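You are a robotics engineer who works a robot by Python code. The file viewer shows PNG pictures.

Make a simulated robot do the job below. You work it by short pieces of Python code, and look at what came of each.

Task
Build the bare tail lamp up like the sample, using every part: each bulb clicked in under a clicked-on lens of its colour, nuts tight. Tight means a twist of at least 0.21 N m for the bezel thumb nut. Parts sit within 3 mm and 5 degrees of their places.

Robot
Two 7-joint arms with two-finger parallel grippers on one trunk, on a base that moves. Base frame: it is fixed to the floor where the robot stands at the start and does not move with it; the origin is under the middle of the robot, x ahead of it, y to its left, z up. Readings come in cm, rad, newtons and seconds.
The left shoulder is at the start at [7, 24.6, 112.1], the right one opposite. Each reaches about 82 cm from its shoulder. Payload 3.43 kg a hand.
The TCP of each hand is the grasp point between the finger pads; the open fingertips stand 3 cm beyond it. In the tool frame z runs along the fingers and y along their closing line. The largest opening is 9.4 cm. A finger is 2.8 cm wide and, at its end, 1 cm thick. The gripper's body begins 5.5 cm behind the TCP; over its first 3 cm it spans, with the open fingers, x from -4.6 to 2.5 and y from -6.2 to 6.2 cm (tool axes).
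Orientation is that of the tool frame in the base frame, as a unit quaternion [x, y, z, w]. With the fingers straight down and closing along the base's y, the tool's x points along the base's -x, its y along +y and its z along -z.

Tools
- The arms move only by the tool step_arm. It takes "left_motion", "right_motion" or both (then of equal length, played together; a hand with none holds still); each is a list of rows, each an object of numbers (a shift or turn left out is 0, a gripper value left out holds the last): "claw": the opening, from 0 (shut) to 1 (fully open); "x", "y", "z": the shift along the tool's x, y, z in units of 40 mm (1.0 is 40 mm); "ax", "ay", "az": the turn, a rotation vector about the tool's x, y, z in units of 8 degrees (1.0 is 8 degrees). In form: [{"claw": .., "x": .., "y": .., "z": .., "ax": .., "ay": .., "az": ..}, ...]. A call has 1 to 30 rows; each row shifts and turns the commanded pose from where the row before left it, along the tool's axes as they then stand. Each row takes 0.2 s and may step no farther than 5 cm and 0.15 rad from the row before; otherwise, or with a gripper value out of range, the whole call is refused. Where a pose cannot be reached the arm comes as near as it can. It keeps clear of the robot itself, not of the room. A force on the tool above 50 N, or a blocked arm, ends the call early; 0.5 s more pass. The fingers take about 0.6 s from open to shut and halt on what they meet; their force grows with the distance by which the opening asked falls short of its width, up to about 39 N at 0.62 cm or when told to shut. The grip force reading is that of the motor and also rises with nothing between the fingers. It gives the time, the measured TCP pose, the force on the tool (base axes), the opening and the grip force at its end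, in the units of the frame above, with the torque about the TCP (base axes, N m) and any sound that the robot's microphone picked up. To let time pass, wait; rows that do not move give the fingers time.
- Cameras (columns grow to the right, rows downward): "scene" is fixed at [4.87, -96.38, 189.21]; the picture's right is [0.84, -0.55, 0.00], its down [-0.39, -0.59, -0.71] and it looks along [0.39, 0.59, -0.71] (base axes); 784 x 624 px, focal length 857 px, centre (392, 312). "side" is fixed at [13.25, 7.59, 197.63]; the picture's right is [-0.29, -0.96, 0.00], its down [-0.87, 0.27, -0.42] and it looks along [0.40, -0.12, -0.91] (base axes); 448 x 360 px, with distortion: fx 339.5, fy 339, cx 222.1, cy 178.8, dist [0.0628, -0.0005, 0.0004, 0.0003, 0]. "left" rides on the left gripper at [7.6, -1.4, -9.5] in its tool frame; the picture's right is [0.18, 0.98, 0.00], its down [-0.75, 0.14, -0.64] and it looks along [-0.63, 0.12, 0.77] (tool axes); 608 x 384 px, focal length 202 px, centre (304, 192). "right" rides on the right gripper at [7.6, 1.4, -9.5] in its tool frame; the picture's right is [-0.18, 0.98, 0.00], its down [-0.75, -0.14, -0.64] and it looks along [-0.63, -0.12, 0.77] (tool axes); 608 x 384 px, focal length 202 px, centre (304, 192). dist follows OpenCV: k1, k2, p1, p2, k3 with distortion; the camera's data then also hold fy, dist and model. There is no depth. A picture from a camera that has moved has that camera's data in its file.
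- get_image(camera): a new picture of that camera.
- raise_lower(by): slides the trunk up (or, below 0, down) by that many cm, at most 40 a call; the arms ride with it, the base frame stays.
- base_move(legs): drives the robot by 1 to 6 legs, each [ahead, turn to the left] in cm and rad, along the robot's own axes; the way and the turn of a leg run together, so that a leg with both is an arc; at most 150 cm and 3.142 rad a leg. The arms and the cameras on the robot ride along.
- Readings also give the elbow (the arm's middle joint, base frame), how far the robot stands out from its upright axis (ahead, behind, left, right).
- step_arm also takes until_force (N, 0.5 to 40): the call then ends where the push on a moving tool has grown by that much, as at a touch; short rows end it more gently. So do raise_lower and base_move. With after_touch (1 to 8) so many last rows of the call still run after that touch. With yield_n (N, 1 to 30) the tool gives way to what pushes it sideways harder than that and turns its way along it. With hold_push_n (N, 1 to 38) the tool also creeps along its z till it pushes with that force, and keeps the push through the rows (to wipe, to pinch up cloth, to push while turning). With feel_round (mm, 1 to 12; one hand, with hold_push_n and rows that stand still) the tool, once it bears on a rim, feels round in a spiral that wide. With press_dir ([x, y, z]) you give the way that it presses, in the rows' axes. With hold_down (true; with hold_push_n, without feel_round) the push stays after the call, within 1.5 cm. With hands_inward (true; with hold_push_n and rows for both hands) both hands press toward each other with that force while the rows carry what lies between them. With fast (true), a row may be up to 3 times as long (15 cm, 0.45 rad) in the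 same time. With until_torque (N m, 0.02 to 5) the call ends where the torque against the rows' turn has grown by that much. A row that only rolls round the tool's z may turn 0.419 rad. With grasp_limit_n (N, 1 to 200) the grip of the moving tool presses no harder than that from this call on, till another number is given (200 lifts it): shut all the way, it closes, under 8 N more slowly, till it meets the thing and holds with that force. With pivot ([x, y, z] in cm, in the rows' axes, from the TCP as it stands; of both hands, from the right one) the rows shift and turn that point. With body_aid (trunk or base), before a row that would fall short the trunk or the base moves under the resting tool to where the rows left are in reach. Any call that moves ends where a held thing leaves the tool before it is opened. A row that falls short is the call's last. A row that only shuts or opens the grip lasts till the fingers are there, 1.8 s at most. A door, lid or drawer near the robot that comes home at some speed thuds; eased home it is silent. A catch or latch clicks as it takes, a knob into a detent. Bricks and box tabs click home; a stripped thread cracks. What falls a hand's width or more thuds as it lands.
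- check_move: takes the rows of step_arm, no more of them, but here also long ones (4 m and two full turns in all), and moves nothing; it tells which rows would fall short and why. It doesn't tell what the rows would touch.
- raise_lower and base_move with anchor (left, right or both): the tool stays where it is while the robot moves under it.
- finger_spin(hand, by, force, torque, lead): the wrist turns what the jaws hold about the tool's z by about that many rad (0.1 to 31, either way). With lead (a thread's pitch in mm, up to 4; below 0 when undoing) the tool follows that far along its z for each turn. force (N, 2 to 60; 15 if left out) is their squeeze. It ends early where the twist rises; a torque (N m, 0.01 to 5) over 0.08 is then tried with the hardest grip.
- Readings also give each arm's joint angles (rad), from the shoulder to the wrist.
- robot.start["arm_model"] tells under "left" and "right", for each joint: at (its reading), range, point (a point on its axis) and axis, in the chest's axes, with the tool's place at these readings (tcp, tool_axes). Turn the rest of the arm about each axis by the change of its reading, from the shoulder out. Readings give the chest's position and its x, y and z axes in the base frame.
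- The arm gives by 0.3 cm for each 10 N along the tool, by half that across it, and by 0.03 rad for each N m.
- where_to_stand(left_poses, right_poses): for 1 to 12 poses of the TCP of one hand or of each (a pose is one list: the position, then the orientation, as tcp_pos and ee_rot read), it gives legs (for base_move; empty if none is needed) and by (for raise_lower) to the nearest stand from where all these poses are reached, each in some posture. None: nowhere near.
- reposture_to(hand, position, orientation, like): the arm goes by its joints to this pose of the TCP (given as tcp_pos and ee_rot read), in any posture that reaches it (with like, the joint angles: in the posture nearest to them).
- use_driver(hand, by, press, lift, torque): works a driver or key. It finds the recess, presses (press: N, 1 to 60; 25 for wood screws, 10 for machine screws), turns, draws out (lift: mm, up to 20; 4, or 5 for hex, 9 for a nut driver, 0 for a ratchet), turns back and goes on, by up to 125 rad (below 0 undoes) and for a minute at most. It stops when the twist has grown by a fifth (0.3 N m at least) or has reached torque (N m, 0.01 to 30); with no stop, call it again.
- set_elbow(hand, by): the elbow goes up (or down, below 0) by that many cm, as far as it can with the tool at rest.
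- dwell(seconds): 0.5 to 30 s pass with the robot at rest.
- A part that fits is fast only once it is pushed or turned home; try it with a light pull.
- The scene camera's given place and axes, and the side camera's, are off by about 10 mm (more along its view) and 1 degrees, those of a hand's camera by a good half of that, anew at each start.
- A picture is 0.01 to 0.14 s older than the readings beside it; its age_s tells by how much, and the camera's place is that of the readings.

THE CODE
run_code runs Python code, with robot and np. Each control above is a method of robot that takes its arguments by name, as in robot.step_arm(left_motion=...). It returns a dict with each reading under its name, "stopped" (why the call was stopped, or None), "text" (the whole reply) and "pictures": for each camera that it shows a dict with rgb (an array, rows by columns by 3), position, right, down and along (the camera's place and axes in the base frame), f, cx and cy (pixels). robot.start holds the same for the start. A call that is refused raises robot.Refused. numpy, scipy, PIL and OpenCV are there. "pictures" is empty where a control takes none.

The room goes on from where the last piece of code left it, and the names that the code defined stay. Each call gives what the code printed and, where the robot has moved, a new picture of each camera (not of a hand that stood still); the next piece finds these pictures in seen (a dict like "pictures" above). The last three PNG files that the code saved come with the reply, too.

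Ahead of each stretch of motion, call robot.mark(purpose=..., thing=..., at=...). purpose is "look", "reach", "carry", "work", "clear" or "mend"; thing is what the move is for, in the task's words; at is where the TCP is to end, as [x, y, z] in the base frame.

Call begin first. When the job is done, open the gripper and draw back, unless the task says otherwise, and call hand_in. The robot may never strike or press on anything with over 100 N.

Request:
begin()

```text
The code runs in /workdir/runs/start0.
t: 0.0
left_tcp_pos: [56.65, 0.14, 111.71]
left_ee_rot: [0.0, 1.0, 0.0, 0.0]
left_force: [-0.5, -0.1, -0.3]
left_moment: [-0.02, -0.01, -0.01]
left_grip_width: 9.41
left_grip_force: 0.0
left_joint angles: [2.358, -0.136, 0.674, 0.941, 0.187, -1.798, 1.183]
left_elbow: [28.74, 18.78, 130.73]
right_tcp_pos: [36.88, -38.22, 120.62]
right_ee_rot: [0.0, 1.0, 0.0, 0.001]
right_force: [0.2, 0.2, -0.6]
right_moment: [0.03, 0.02, 0.02]
right_grip_width: 9.39
right_grip_force: 0.0
right_joint angles: [2.96, 1.257, 0.831, 1.84, 0.239, -2.848, 1.845]
right_elbow: [10.82, -51.4, 122.61]
trunk travel left (down, up): [-70.1, 13.9]
robot x, y, heading: [0.06, 0.34, -0.002]
stands out: [62.3, 27.2, 30.9, 58.7]
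chest position: [0.11, -0.07, 112.14]
chest axes: [[1.0, 0.0, -0.0001], [0.0, 1.0, 0.0002], [0.0001, -0.0002, 1.0]]
at 0 s; pictures: scene, right, left, side
```

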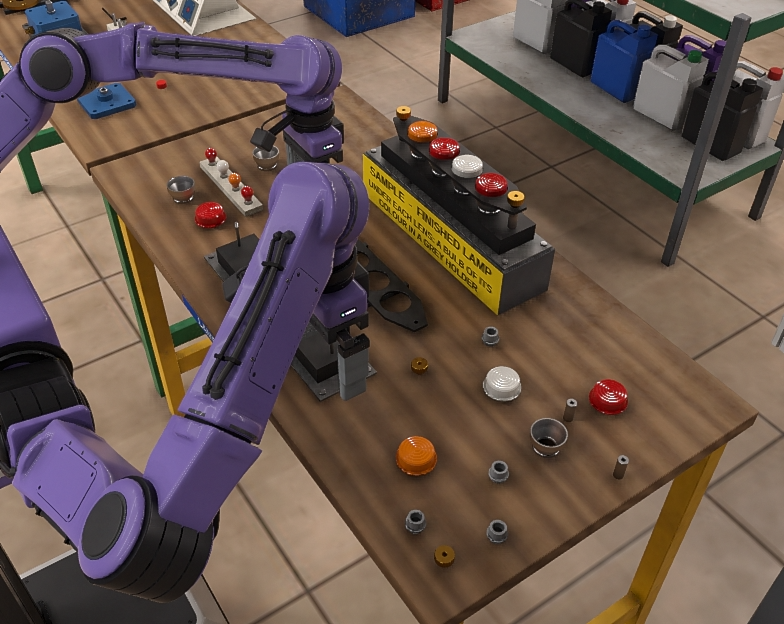

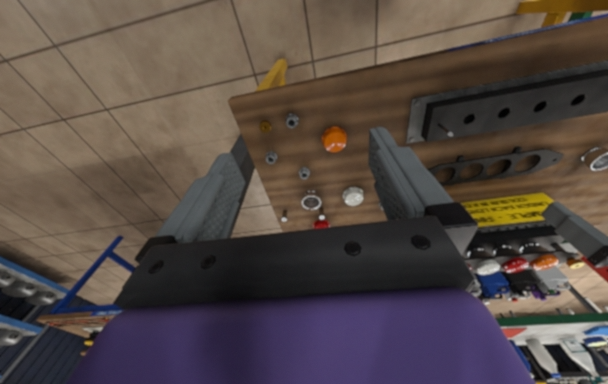

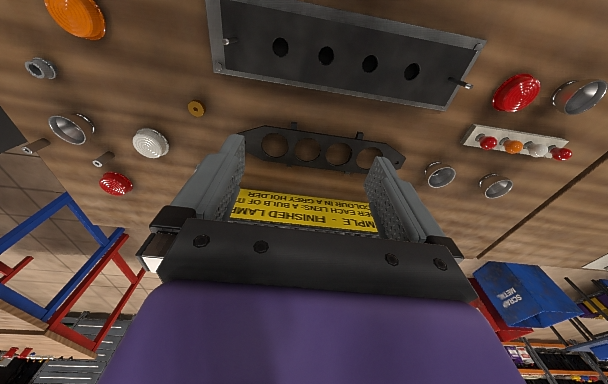

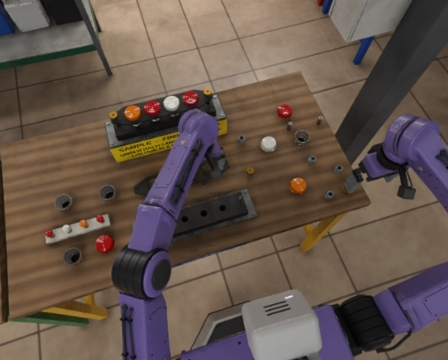

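```python
import numpy as np, cv2, json, os
from PIL import Image
print(os.getcwd())
S=robot.start
print(S.keys())
for k,p in S['pictures'].items():
    print(k,{a:(b if a!='rgb' else b.shape) for a,b in p.items()})
print(S['arm_model'])
print(S['text'])
P0=S['pictures']
def crop(p,x0,y0,x1,y1,s,name):
    im=p['rgb'] if isinstance(p,dict) else p
    c=cv2.resize(np.ascontiguousarray(im[y0:y1,x0:x1]),None,fx=s,fy=s,interpolation=cv2.INTER_CUBIC)
    Image.fromarray(c).save(name)
crop(P0['scene'],350,90,570,330,5,'a.png')
crop(P0['scene'],380,310,660,590,4,'b.png')
crop(P0['scene'],150,120,330,300,6,'c.png')
```

```text
/workdir/runs/start0
dict_keys(['stopped', 'text', 't', 'left_tcp_pos', 'left_ee_rot', 'left_force', 'left_moment', 'left_grip_width', 'left_grip_force', 'left_joint angles', 'left_elbow', 'right_tcp_pos', 'right_ee_rot', 'right_force', 'right_moment', 'right_grip_width', 'right_grip_force', 'right_joint angles', 'right_elbow', 'trunk travel left (down, up)', 'robot x, y, heading', 'stands out', 'chest position', 'chest axes', 'pictures', 'arm_model'])
scene {'position': array([  4.87, -96.38, 189.21]), 'right': array([ 0.8362, -0.5484,  0.    ]), 'down': array([-0.3878, -0.5913, -0.7071]), 'along': array([ 0.3878,  0.5913, -0.7071]), 'f': 857.2, 'cx': 392.0, 'cy': 312.0, 'age_s': 0.054, 'rgb': (624, 784, 3)}
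right {'position': array([ 29.11, -36.86, 130.17]), 'right': array([1.838e-01, 9.830e-01, 6.000e-04]), 'down': array([ 0.7513, -0.1409,  0.6447]), 'along': array([ 0.6338, -0.118 , -0.7644]), 'f': 201.7, 'cx': 304.0, 'cy': 192.0, 'age_s': 0.039, 'rgb': (384, 608, 3)}
left {'position': array([ 49.04,  -1.32, 121.23]), 'right': array([-1.834e-01,  9.831e-01,  5.000e-04]), 'down': array([0.753 , 0.1402, 0.643 ]), 'along': array([ 0.632 ,  0.1183, -0.7659]), 'f': 201.7, 'cx': 304.0, 'cy': 192.0, 'age_s': 0.032, 'rgb': (384, 608, 3)}
side {'position': array([ 13.25,   7.59, 197.63]), 'right': array([-0.2943, -0.9557,  0.    ]), 'down': array([-0.8676,  0.2672, -0.4194]), 'along': array([ 0.4008, -0.1234, -0.9078]), 'f': 339.5, 'cx': 222.1, 'cy': 178.8, 'fy': 339.0, 'dist': array([ 0.0628, -0.0005,  0.0004,  0.0003,  0.    ]), 'model': 'radial', 'age_s': 0.023, 'rgb': (360, 448, 3)}
{'left': {'at': [2.35864, -0.13683, 0.67457, 0.94126, 0.18605, -1.79786, 1.18264], 'range': [[-1.15192, 2.96706], [-0.40143, 2.56563], [-2.56563, 2.56563], [0.03491, 2.51327], [-2.86234, 2.86234], [-2.86234, 2.86234], [-3.00197, 3.00197]], 'point': [[6.99, 17.73, 0.0], [6.99, 24.65, 0.0], [13.05, 23.47, 6.1], [28.68, 18.87, 18.52], [38.17, 13.41, 20.41], [56.6, 0.21, 18.58], [56.6, 0.21, 13.08]], 'axis': [[0.0, -1.0, 0.0002], [-0.7089, 0.0001, 0.7053], [-0.6987, 0.1362, -0.7023], [0.5179, 0.7736, -0.3652], [-0.8103, 0.5804, 0.0805], [-0.8021, -0.3273, 0.4996], [-0.0009, 0.0003, 1.0]], 'slides': [False, False, False, False, False, False, False], 'tcp': [56.61, 0.2, -0.42], 'tool_axes': [[-1.0, 0.0004, -0.0009], [0.0005, 1.0, -0.0003], [0.0009, -0.0003, -1.0]]}, 'right': {'at': [2.96008, 1.25734, 0.83113, 1.8387, 0.23841, -2.84838, 1.84569], 'range': [[-1.15192, 2.96706], [-0.40143, 2.56563], [-2.56563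, 2.56563], [0.03491, 2.51327], [-2.86234, 2.86234], [-2.86234, 2.86234], [-3.00197, 3.00197]], 'point': [[6.99, -17.69, 0.01], [6.99, -24.61, 0.01], [7.47, -32.87, 2.65], [10.94, -51.47, 10.49], [19.71, -48.96, 16.82], [36.7, -38.24, 27.49], [36.7, -38.23, 21.99]], 'axis': [[0.0, -1.0, 0.0002], [0.9836, 0.0, -0.1804], [0.0556, -0.9512, 0.3035], [-0.6109, 0.208, 0.7639], [0.7468, 0.4717, 0.4688], [0.8339, 0.2361, -0.499], [0.0014, 0.0004, -1.0]], 'slides': [False, False, False, False, False, False, False], 'tcp': [36.72, -38.23, 8.49], 'tool_axes': [[-1.0, -0.0011, -0.0014], [-0.0011, 1.0, 0.0004], [0.0014, 0.0004, -1.0]]}}
t: 0.0
left_tcp_pos: [56.65, 0.14, 111.71]
left_ee_rot: [0.0, 1.0, 0.0, 0.0]
left_force: [-0.5, -0.1, -0.3]
left_moment: [-0.02, -0.01, -0.01]
left_grip_width: 9.41
left_grip_force: 0.0
left_joint angles: [2.358, -0.136, 0.674, 0.941, 0.187, -1.798, 1.183]
left_elbow: [28.74, 18.78, 130.73]
right_tcp_pos: [36.88, -38.22, 120.62]
right_ee_rot: [0.0, 1.0, 0.0, 0.001]
right_force: [0.2, 0.2, -0.6]
right_moment: [0.03, 0.02, 0.02]
right_grip_width: 9.39
right_grip_force: 0.0
right_joint angles: [2.96, 1.257, 0.831, 1.84, 0.239, -2.848, 1.845]
right_elbow: [10.82, -51.4, 122.61]
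trunk travel left (down, up): [-70.1, 13.9]
robot x, y, heading: [0.06, 0.34, -0.002]
stands out: [62.3, 27.2, 30.9, 58.7]
chest position: [0.11, -0.07, 112.14]
chest axes: [[1.0, 0.0, -0.0001], [0.0, 1.0, 0.0002], [0.0001, -0.0002, 1.0]]
at 0 s; pictures: a.png, b.png, c.png
```

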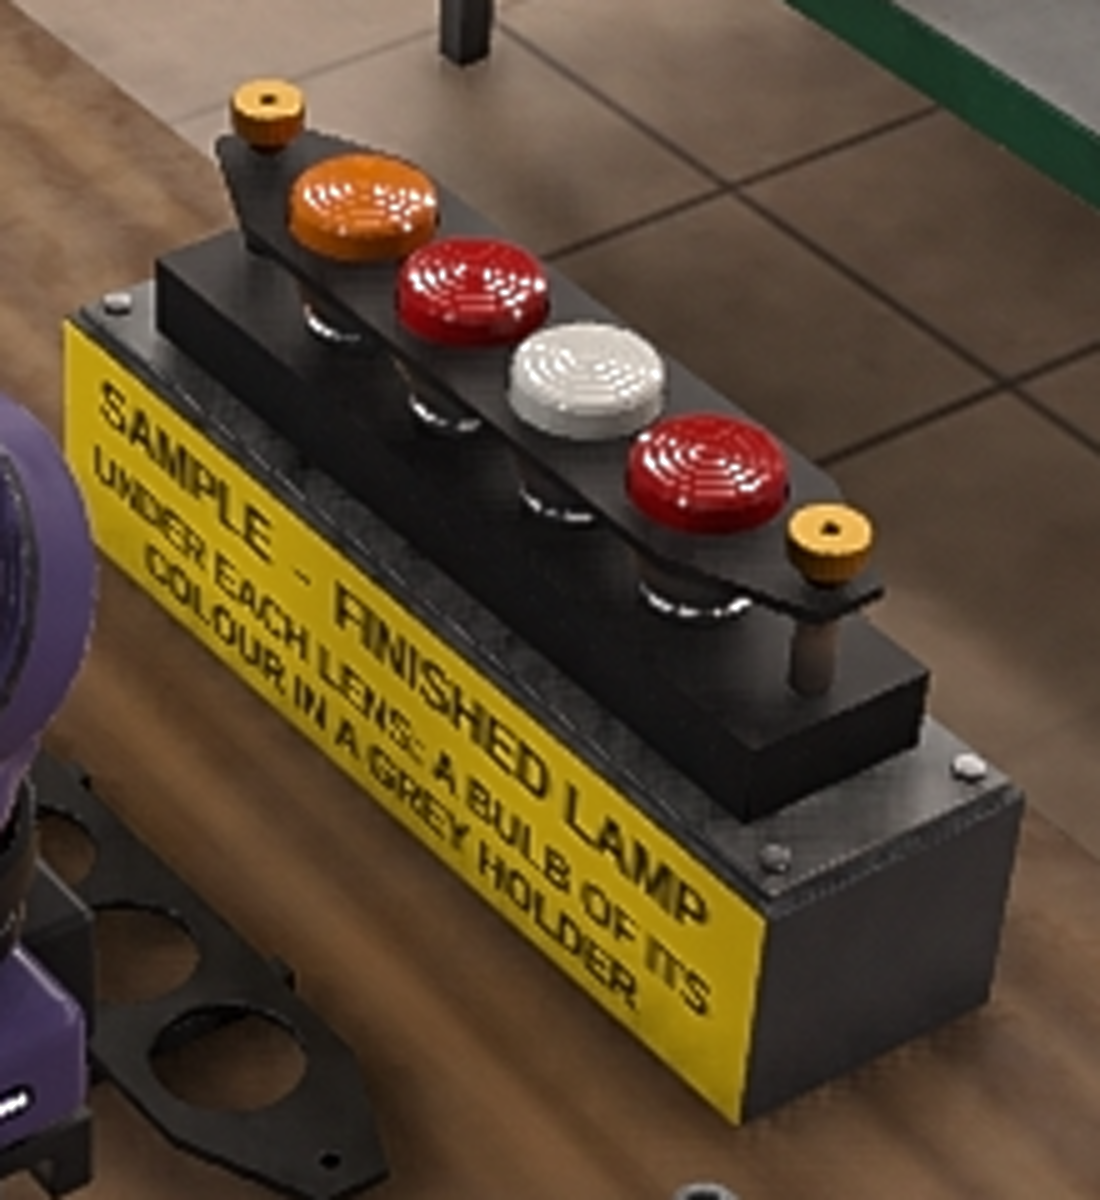

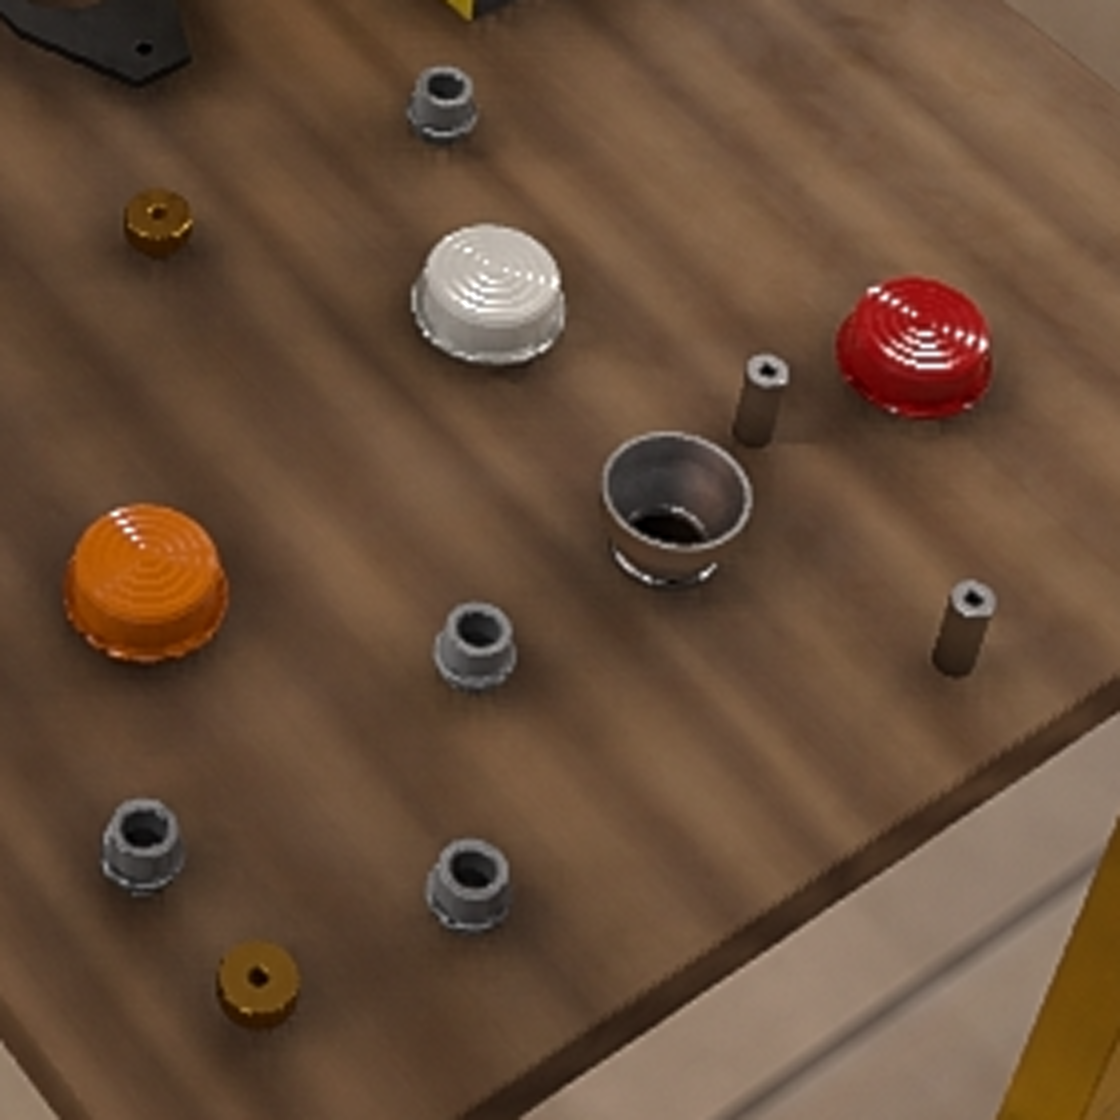

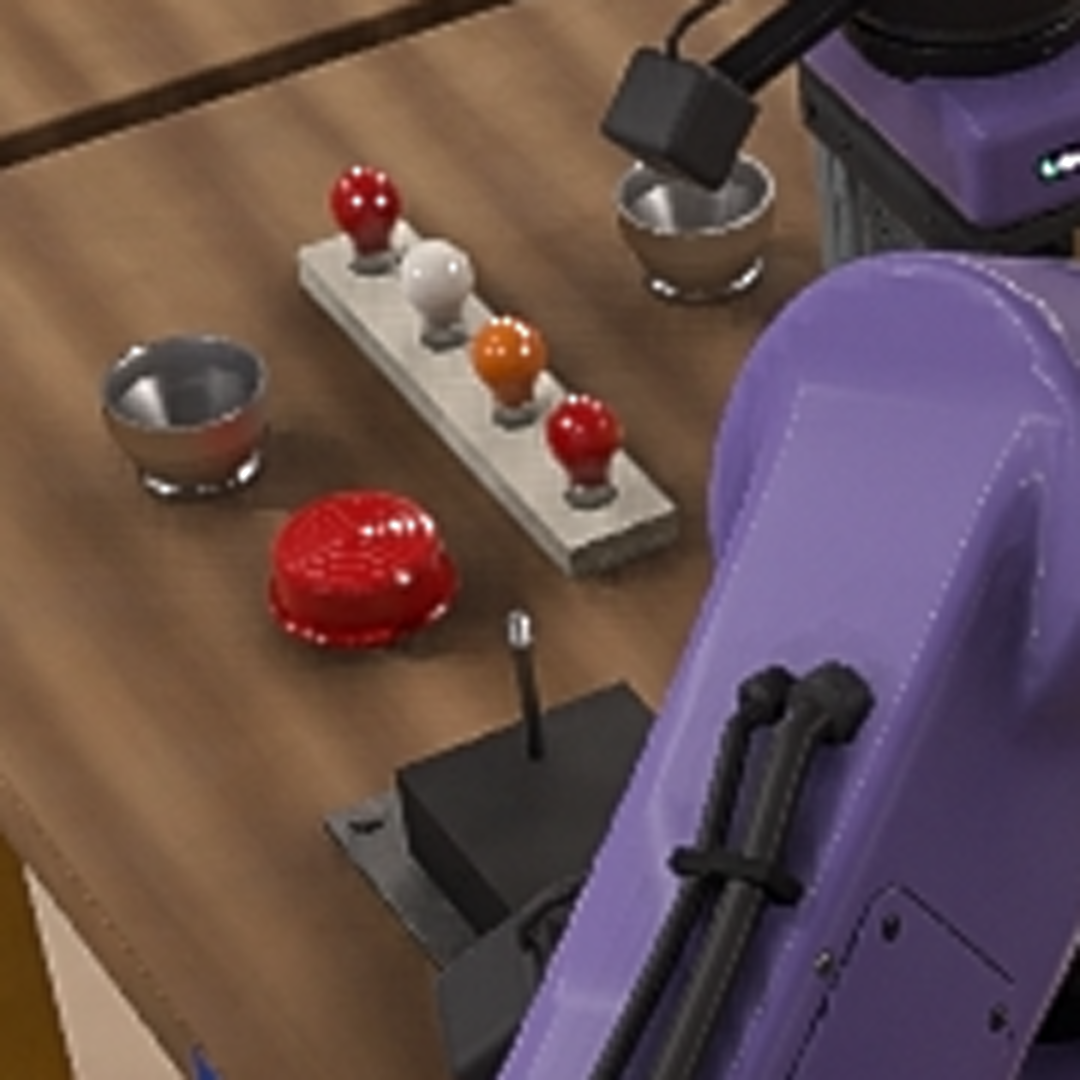

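```python
crop(P0['left'],190,0,490,200,5,'a.png')
crop(P0['left'],400,50,608,220,6,'b.png')
crop(P0['side'],30,70,370,290,4,'c.png')
```

```text
at 0 s; pictures: a.png, b.png, c.png
```

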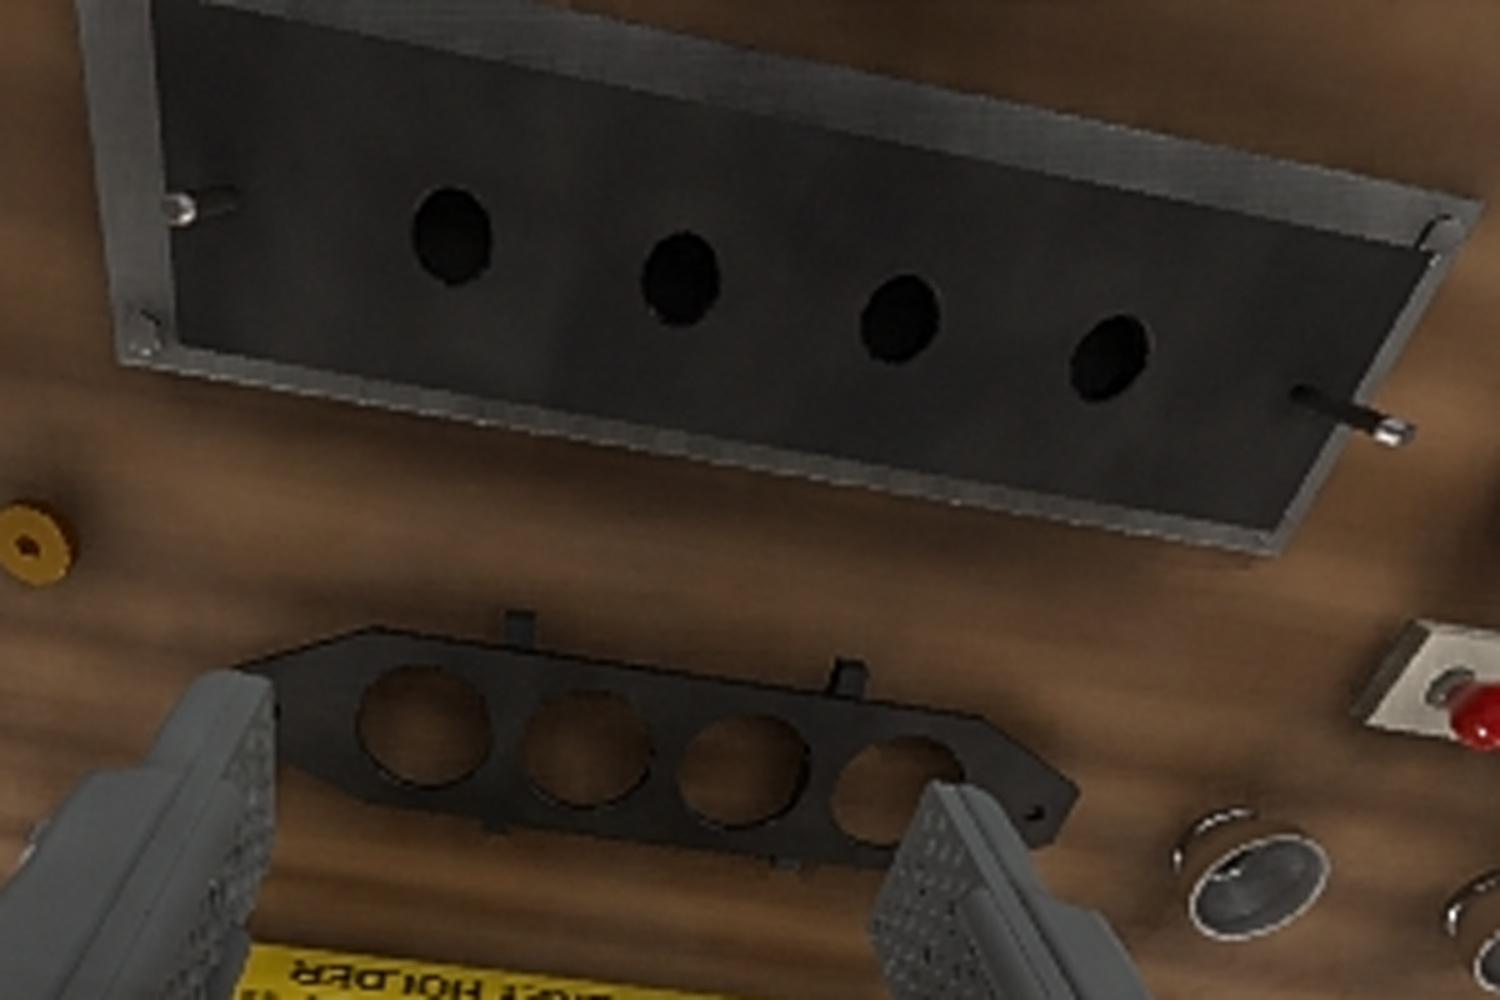

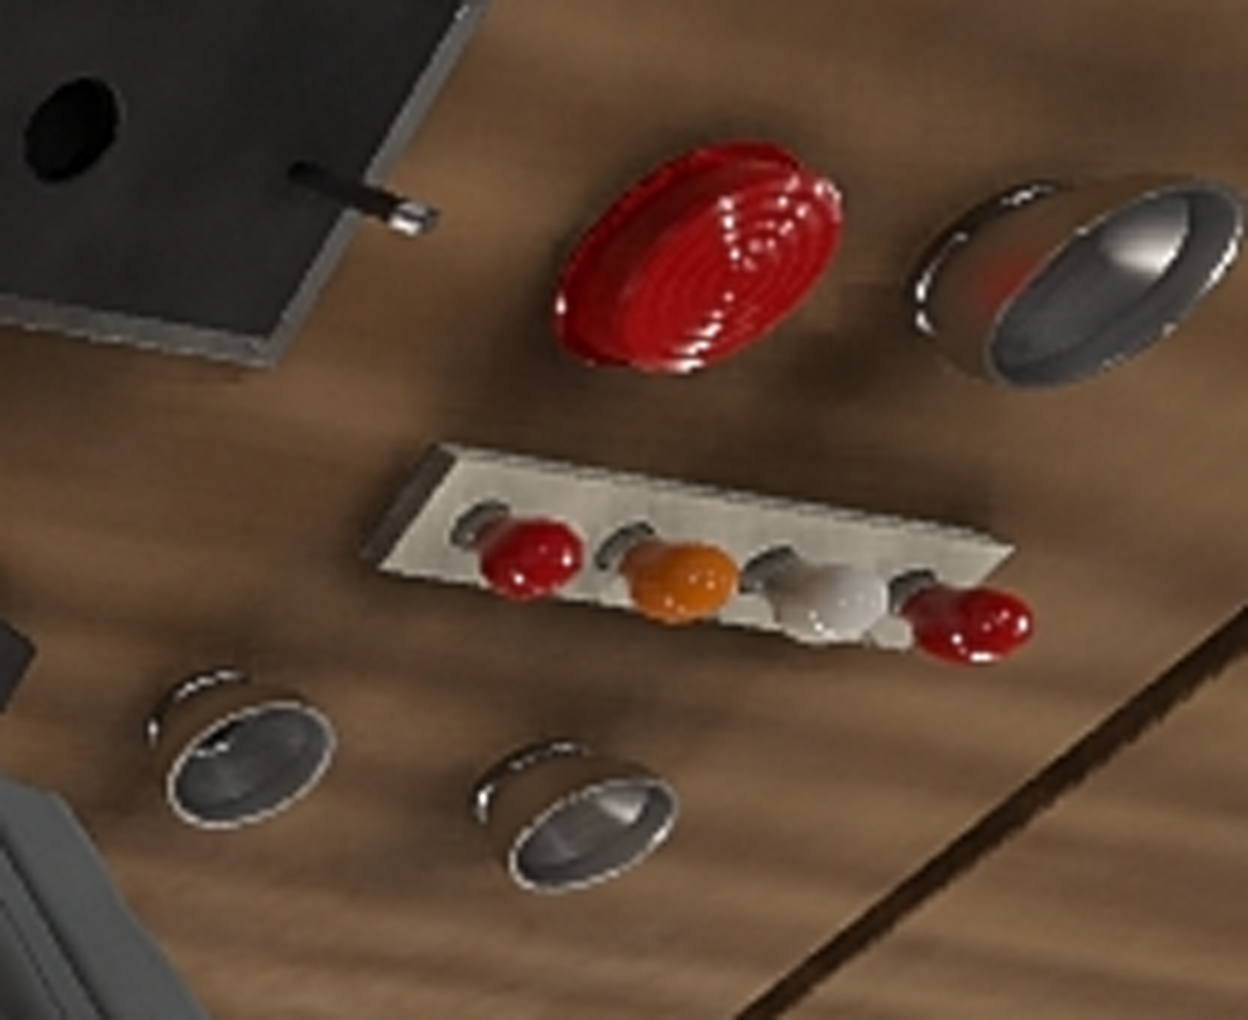

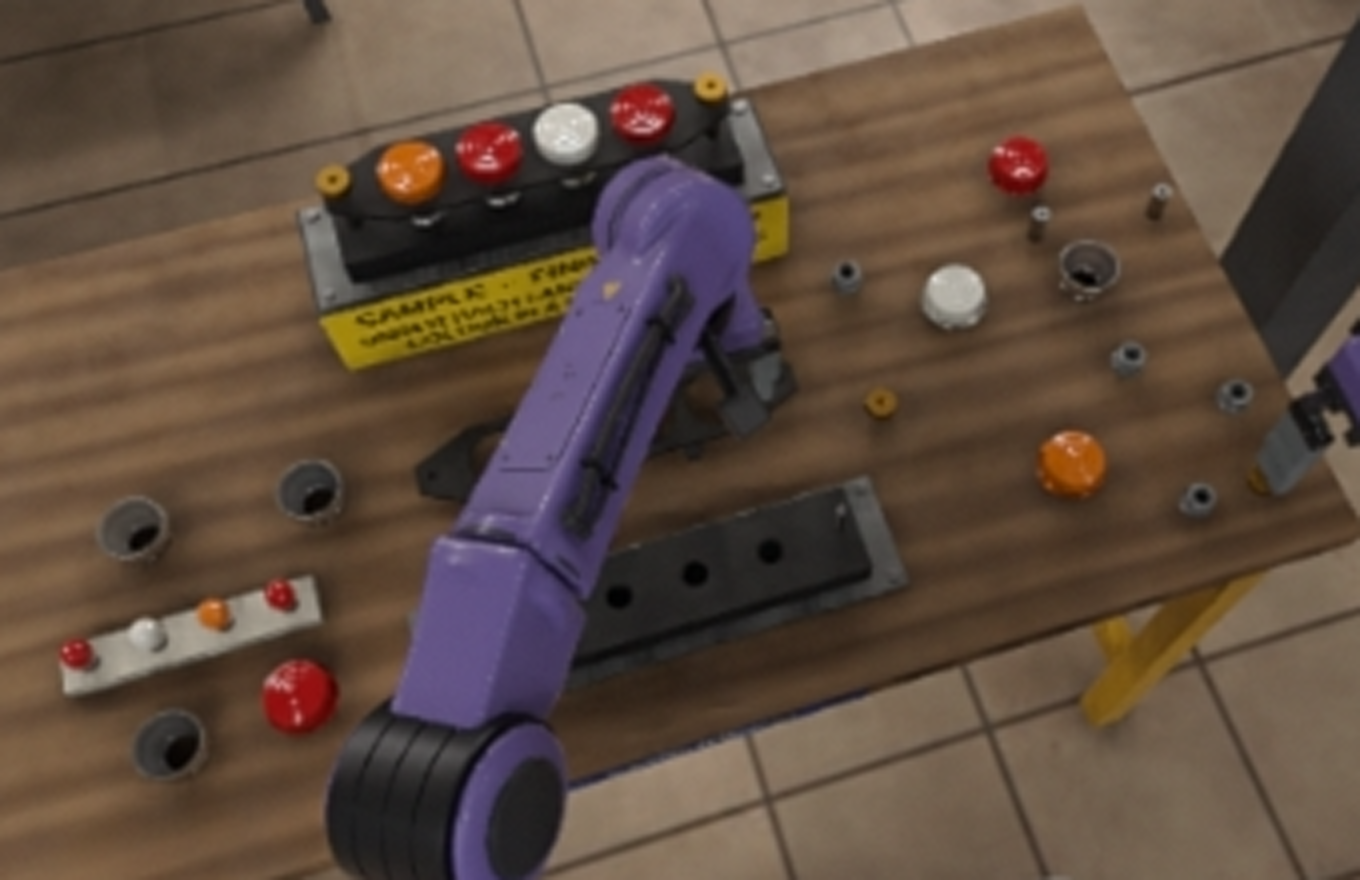

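```python
crop(P0['right'],400,40,608,310,5,'a.png')
crop(P0['left'],0,0,230,210,5,'b.png')
crop(P0['scene'],170,210,440,410,5,'c.png')
```

```text
at 0 s; pictures: a.png, b.png, c.png
```

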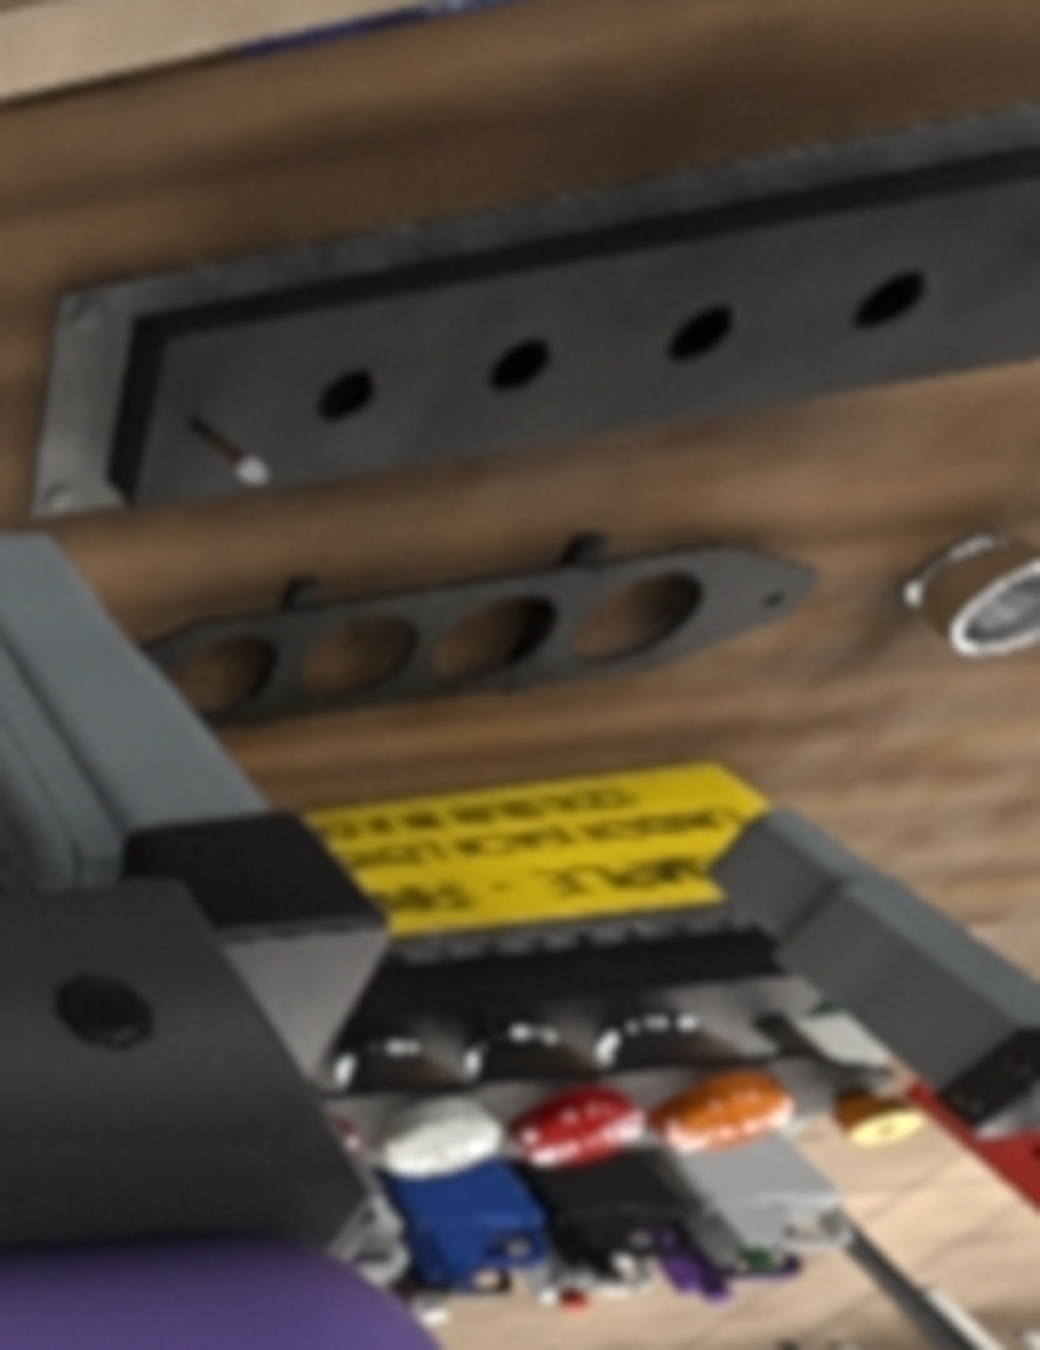

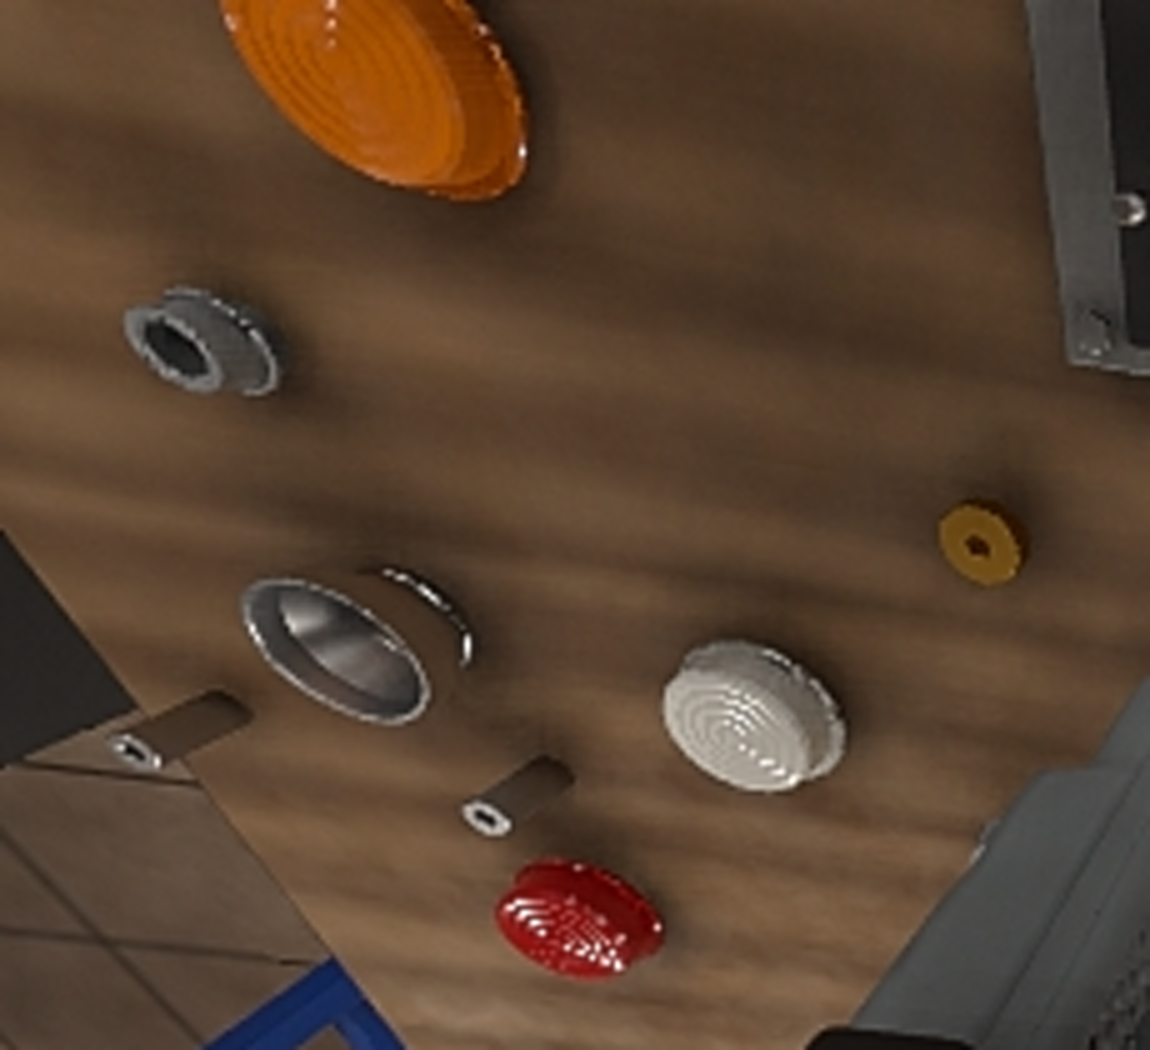

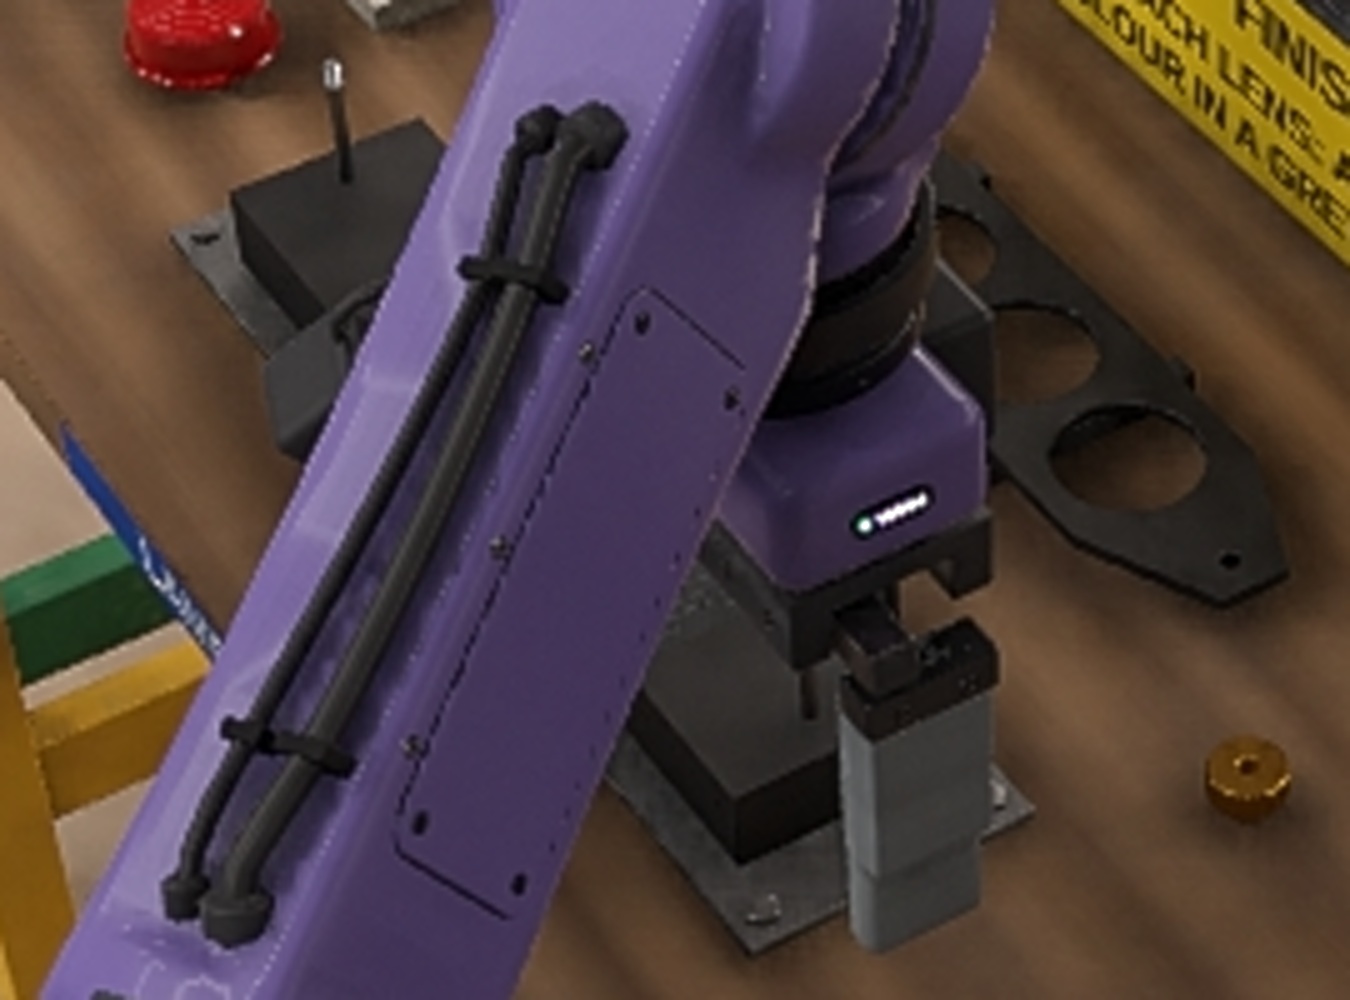

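```python
r1=robot.get_image(camera='scene')
print(r1.keys())
a=r1['pictures']['scene']['rgb'].astype(float); b=P0['scene']['rgb'].astype(float)
print(np.abs(a-b).mean(), (a-b).std())
r2=robot.get_image(camera='left')
a=r2['pictures']['left']['rgb'].astype(float); b=P0['left']['rgb'].astype(float)
print(np.abs(a-b).mean(), (a-b).std())
print(r2['text'])
print({k:v for k,v in r2['pictures']['left'].items() if k!='rgb'})
print([x for x in dir(robot) if not x.startswith('_')])
print(S['left_tcp_pos'],S['left_ee_rot'],S['right_ee_rot'])
```

```text
dict_keys(['stopped', 'text', 'taken', 'pictures'])
0.8179754273504274 1.1042860283038622
3.748785007766813 1.9607678015749672
taken
{'position': array([ 49.04,  -1.32, 121.23]), 'right': array([-1.834e-01,  9.831e-01,  5.000e-04]), 'down': array([0.753 , 0.1402, 0.643 ]), 'along': array([ 0.632 ,  0.1183, -0.7659]), 'f': 201.7, 'cx': 304.0, 'cy': 192.0, 'age_s': 0.032}
['Refused', 'start']
[56.65, 0.14, 111.71] [0.0, 1.0, 0.0, 0.0] [0.0, 1.0, 0.0, 0.001]
at 0 s; pictures: none, as the robot has not moved
```

```python
lib = r'''
import numpy as np, cv2
from PIL import Image
from scipy.spatial.transform import Rotation as Rot
from scipy.optimize import least_squares
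def snap(cam,n=4):
    ps=[robot.get_image(camera=cam)['pictures'][cam] for _ in range(n)]
    p=dict(ps[-1]); p['rgb']=np.mean([q['rgb'].astype(np.float32) for q in ps],0); p['cam']=cam
    return p
def gcrop(p,x0,y0,x1,y1,s,name=None,step=10,gam=1.0,gain=1.0,marks=None,lines=None,grid=True):
    im=(p['rgb'] if isinstance(p,dict) else p).astype(np.float32)
    H,W=im.shape[:2]
    x0=int(max(0,x0));y0=int(max(0,y0));x1=int(min(W,x1));y1=int(min(H,y1))
    c=cv2.resize(np.ascontiguousarray(im[y0:y1,x0:x1]),None,fx=s,fy=s,interpolation=cv2.INTER_CUBIC)
    c=(np.clip(np.clip(c,0,255)/255*gain,0,1)**gam*255).astype(np.uint8).copy()
    if grid:
        for x in range((x0+step-1)//step*step,x1,step):
            X=int(round((x-x0)*s)); cv2.line(c,(X,0),(X,8),(0,255,255),1); cv2.putText(c,str(x),(X+2,18),0,0.38,(0,255,255),1)
            for y in range((y0+step-1)//step*step,y1,step):
                Y=int(round((y-y0)*s)); c[max(Y-1,0):Y+1,max(X-1,0):X+1]=(0,255,255)
        for y in range((y0+step-1)//step*step,y1,step):
            Y=int(round((y-y0)*s)); cv2.line(c,(0,Y),(8,Y),(0,255,255),1); cv2.putText(c,str(y),(10,Y+4),0,0.38,(0,255,255),1)
    if marks is not None:
        for m in marks:
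            X=int(round((m[0]-x0)*s-.5));Y=int(round((m[1]-y0)*s-.5))
            cv2.drawMarker(c,(X,Y),(0,255,0),cv2.MARKER_CROSS,9,1)
    if lines is not None:
        for L in lines:
            col=(0,255,0)
            if isinstance(L,tuple): L,col=L
            Q=((np.asarray(L)-[x0,y0])*s-.5)
            for q in Q:
                if 0<=q[0]<c.shape[1]-1 and 0<=q[1]<c.shape[0]-1: cv2.circle(c,(int(round(q[0])),int(round(q[1]))),1,col,-1)
    if name: Image.fromarray(c).save(name)
    return c
def tile(ims,name,cols=None):
    cols=cols or len(ims); h=max(i.shape[0] for i in ims); w=max(i.shape[1] for i in ims)
    rows=(len(ims)+cols-1)//cols
    o=np.zeros((rows*(h+4),cols*(w+4),3),np.uint8)
    for k,i in enumerate(ims):
        r,c=divmod(k,cols); o[r*(h+4):r*(h+4)+i.shape[0],c*(w+4):c*(w+4)+i.shape[1]]=i
    Image.fromarray(o).save(name)
CAL={c:np.zeros(6) for c in ['scene','side','left','right']}
def campose(p,cal=None):
    cal=CAL[p['cam']] if cal is None else cal
    R=np.array([p['right'],p['down'],p['along']],float).T
    U,_,Vt=np.linalg.svd(R); R=U@Vt
    return np.asarray(p['position'],float)+R@cal[:3], R@Rot.from_rotvec(cal[3:]).as_matrix()
def proj(p,X,cal=None):
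    C,R=campose(p,cal); q=(np.asarray(X,float)-C)@R
    x=q[...,0]/q[...,2]; y=q[...,1]/q[...,2]
    if 'dist' in p:
        k1,k2,p1,p2,k3=p['dist']; r2=x*x+y*y; d=1+k1*r2+k2*r2**2+k3*r2**3
        x,y=x*d+2*p1*x*y+p2*(r2+2*x*x), y*d+p1*(r2+2*y*y)+2*p2*x*y
    return np.stack([p['f']*x+p['cx'],p.get('fy',p['f'])*y+p['cy']],-1)
def ray(p,uv,cal=None):
    C,R=campose(p,cal); uv=np.asarray(uv,float)
    x=(uv[...,0]-p['cx'])/p['f']; y=(uv[...,1]-p['cy'])/p.get('fy',p['f'])
    if 'dist' in p:
        k1,k2,p1,p2,k3=p['dist']; x0,y0=x,y
        for _ in range(12):
            r2=x*x+y*y; d=1+k1*r2+k2*r2**2+k3*r2**3
            x,y=(x0-2*p1*x*y-p2*(r2+2*x*x))/d,(y0-p1*(r2+2*y*y)-2*p2*x*y)/d
    d=np.stack([x,y,np.ones_like(x)],-1)@R.T
    return C,d/np.linalg.norm(d,axis=-1,keepdims=True)
def onz(p,uv,z,cal=None):
    C,d=ray(p,uv,cal); return C+d*((z-C[2])/d[...,2])[...,None]
def tri(obs):
    A=np.zeros((3,3));b=np.zeros(3)
    for p,uv in obs:
        C,d=ray(p,uv); M=np.eye(3)-np.outer(d,d); A+=M;b+=M@C
    X=np.linalg.solve(A,b)
    r=least_squares(lambda X:np.concatenate([proj(p,X)-uv for p,uv in obs]),X)
    return r.x,r.fun
def circ(c,r,n=48):
    a=np.linspace(0,2*np.pi,n,endpoint=False)
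    return np.asarray(c,float)+np.stack([r*np.cos(a),r*np.sin(a),0*a],-1)
'''
open('lib.py','w').write(lib); exec(lib)
np.set_printoptions(precision=3,suppress=True,linewidth=160)
V={}
for c in ['scene','side','left','right']: V[c+'0']=snap(c,8)
gcrop(V['scene0'],385,315,525,415,10,'a.png',gam=.8)
gcrop(V['scene0'],520,370,650,490,10,'b.png',gam=.8)
gcrop(V['scene0'],390,430,520,575,9,'c.png',gam=.8)
```

```text
at 0 s; pictures: a.png, b.png, c.png
```

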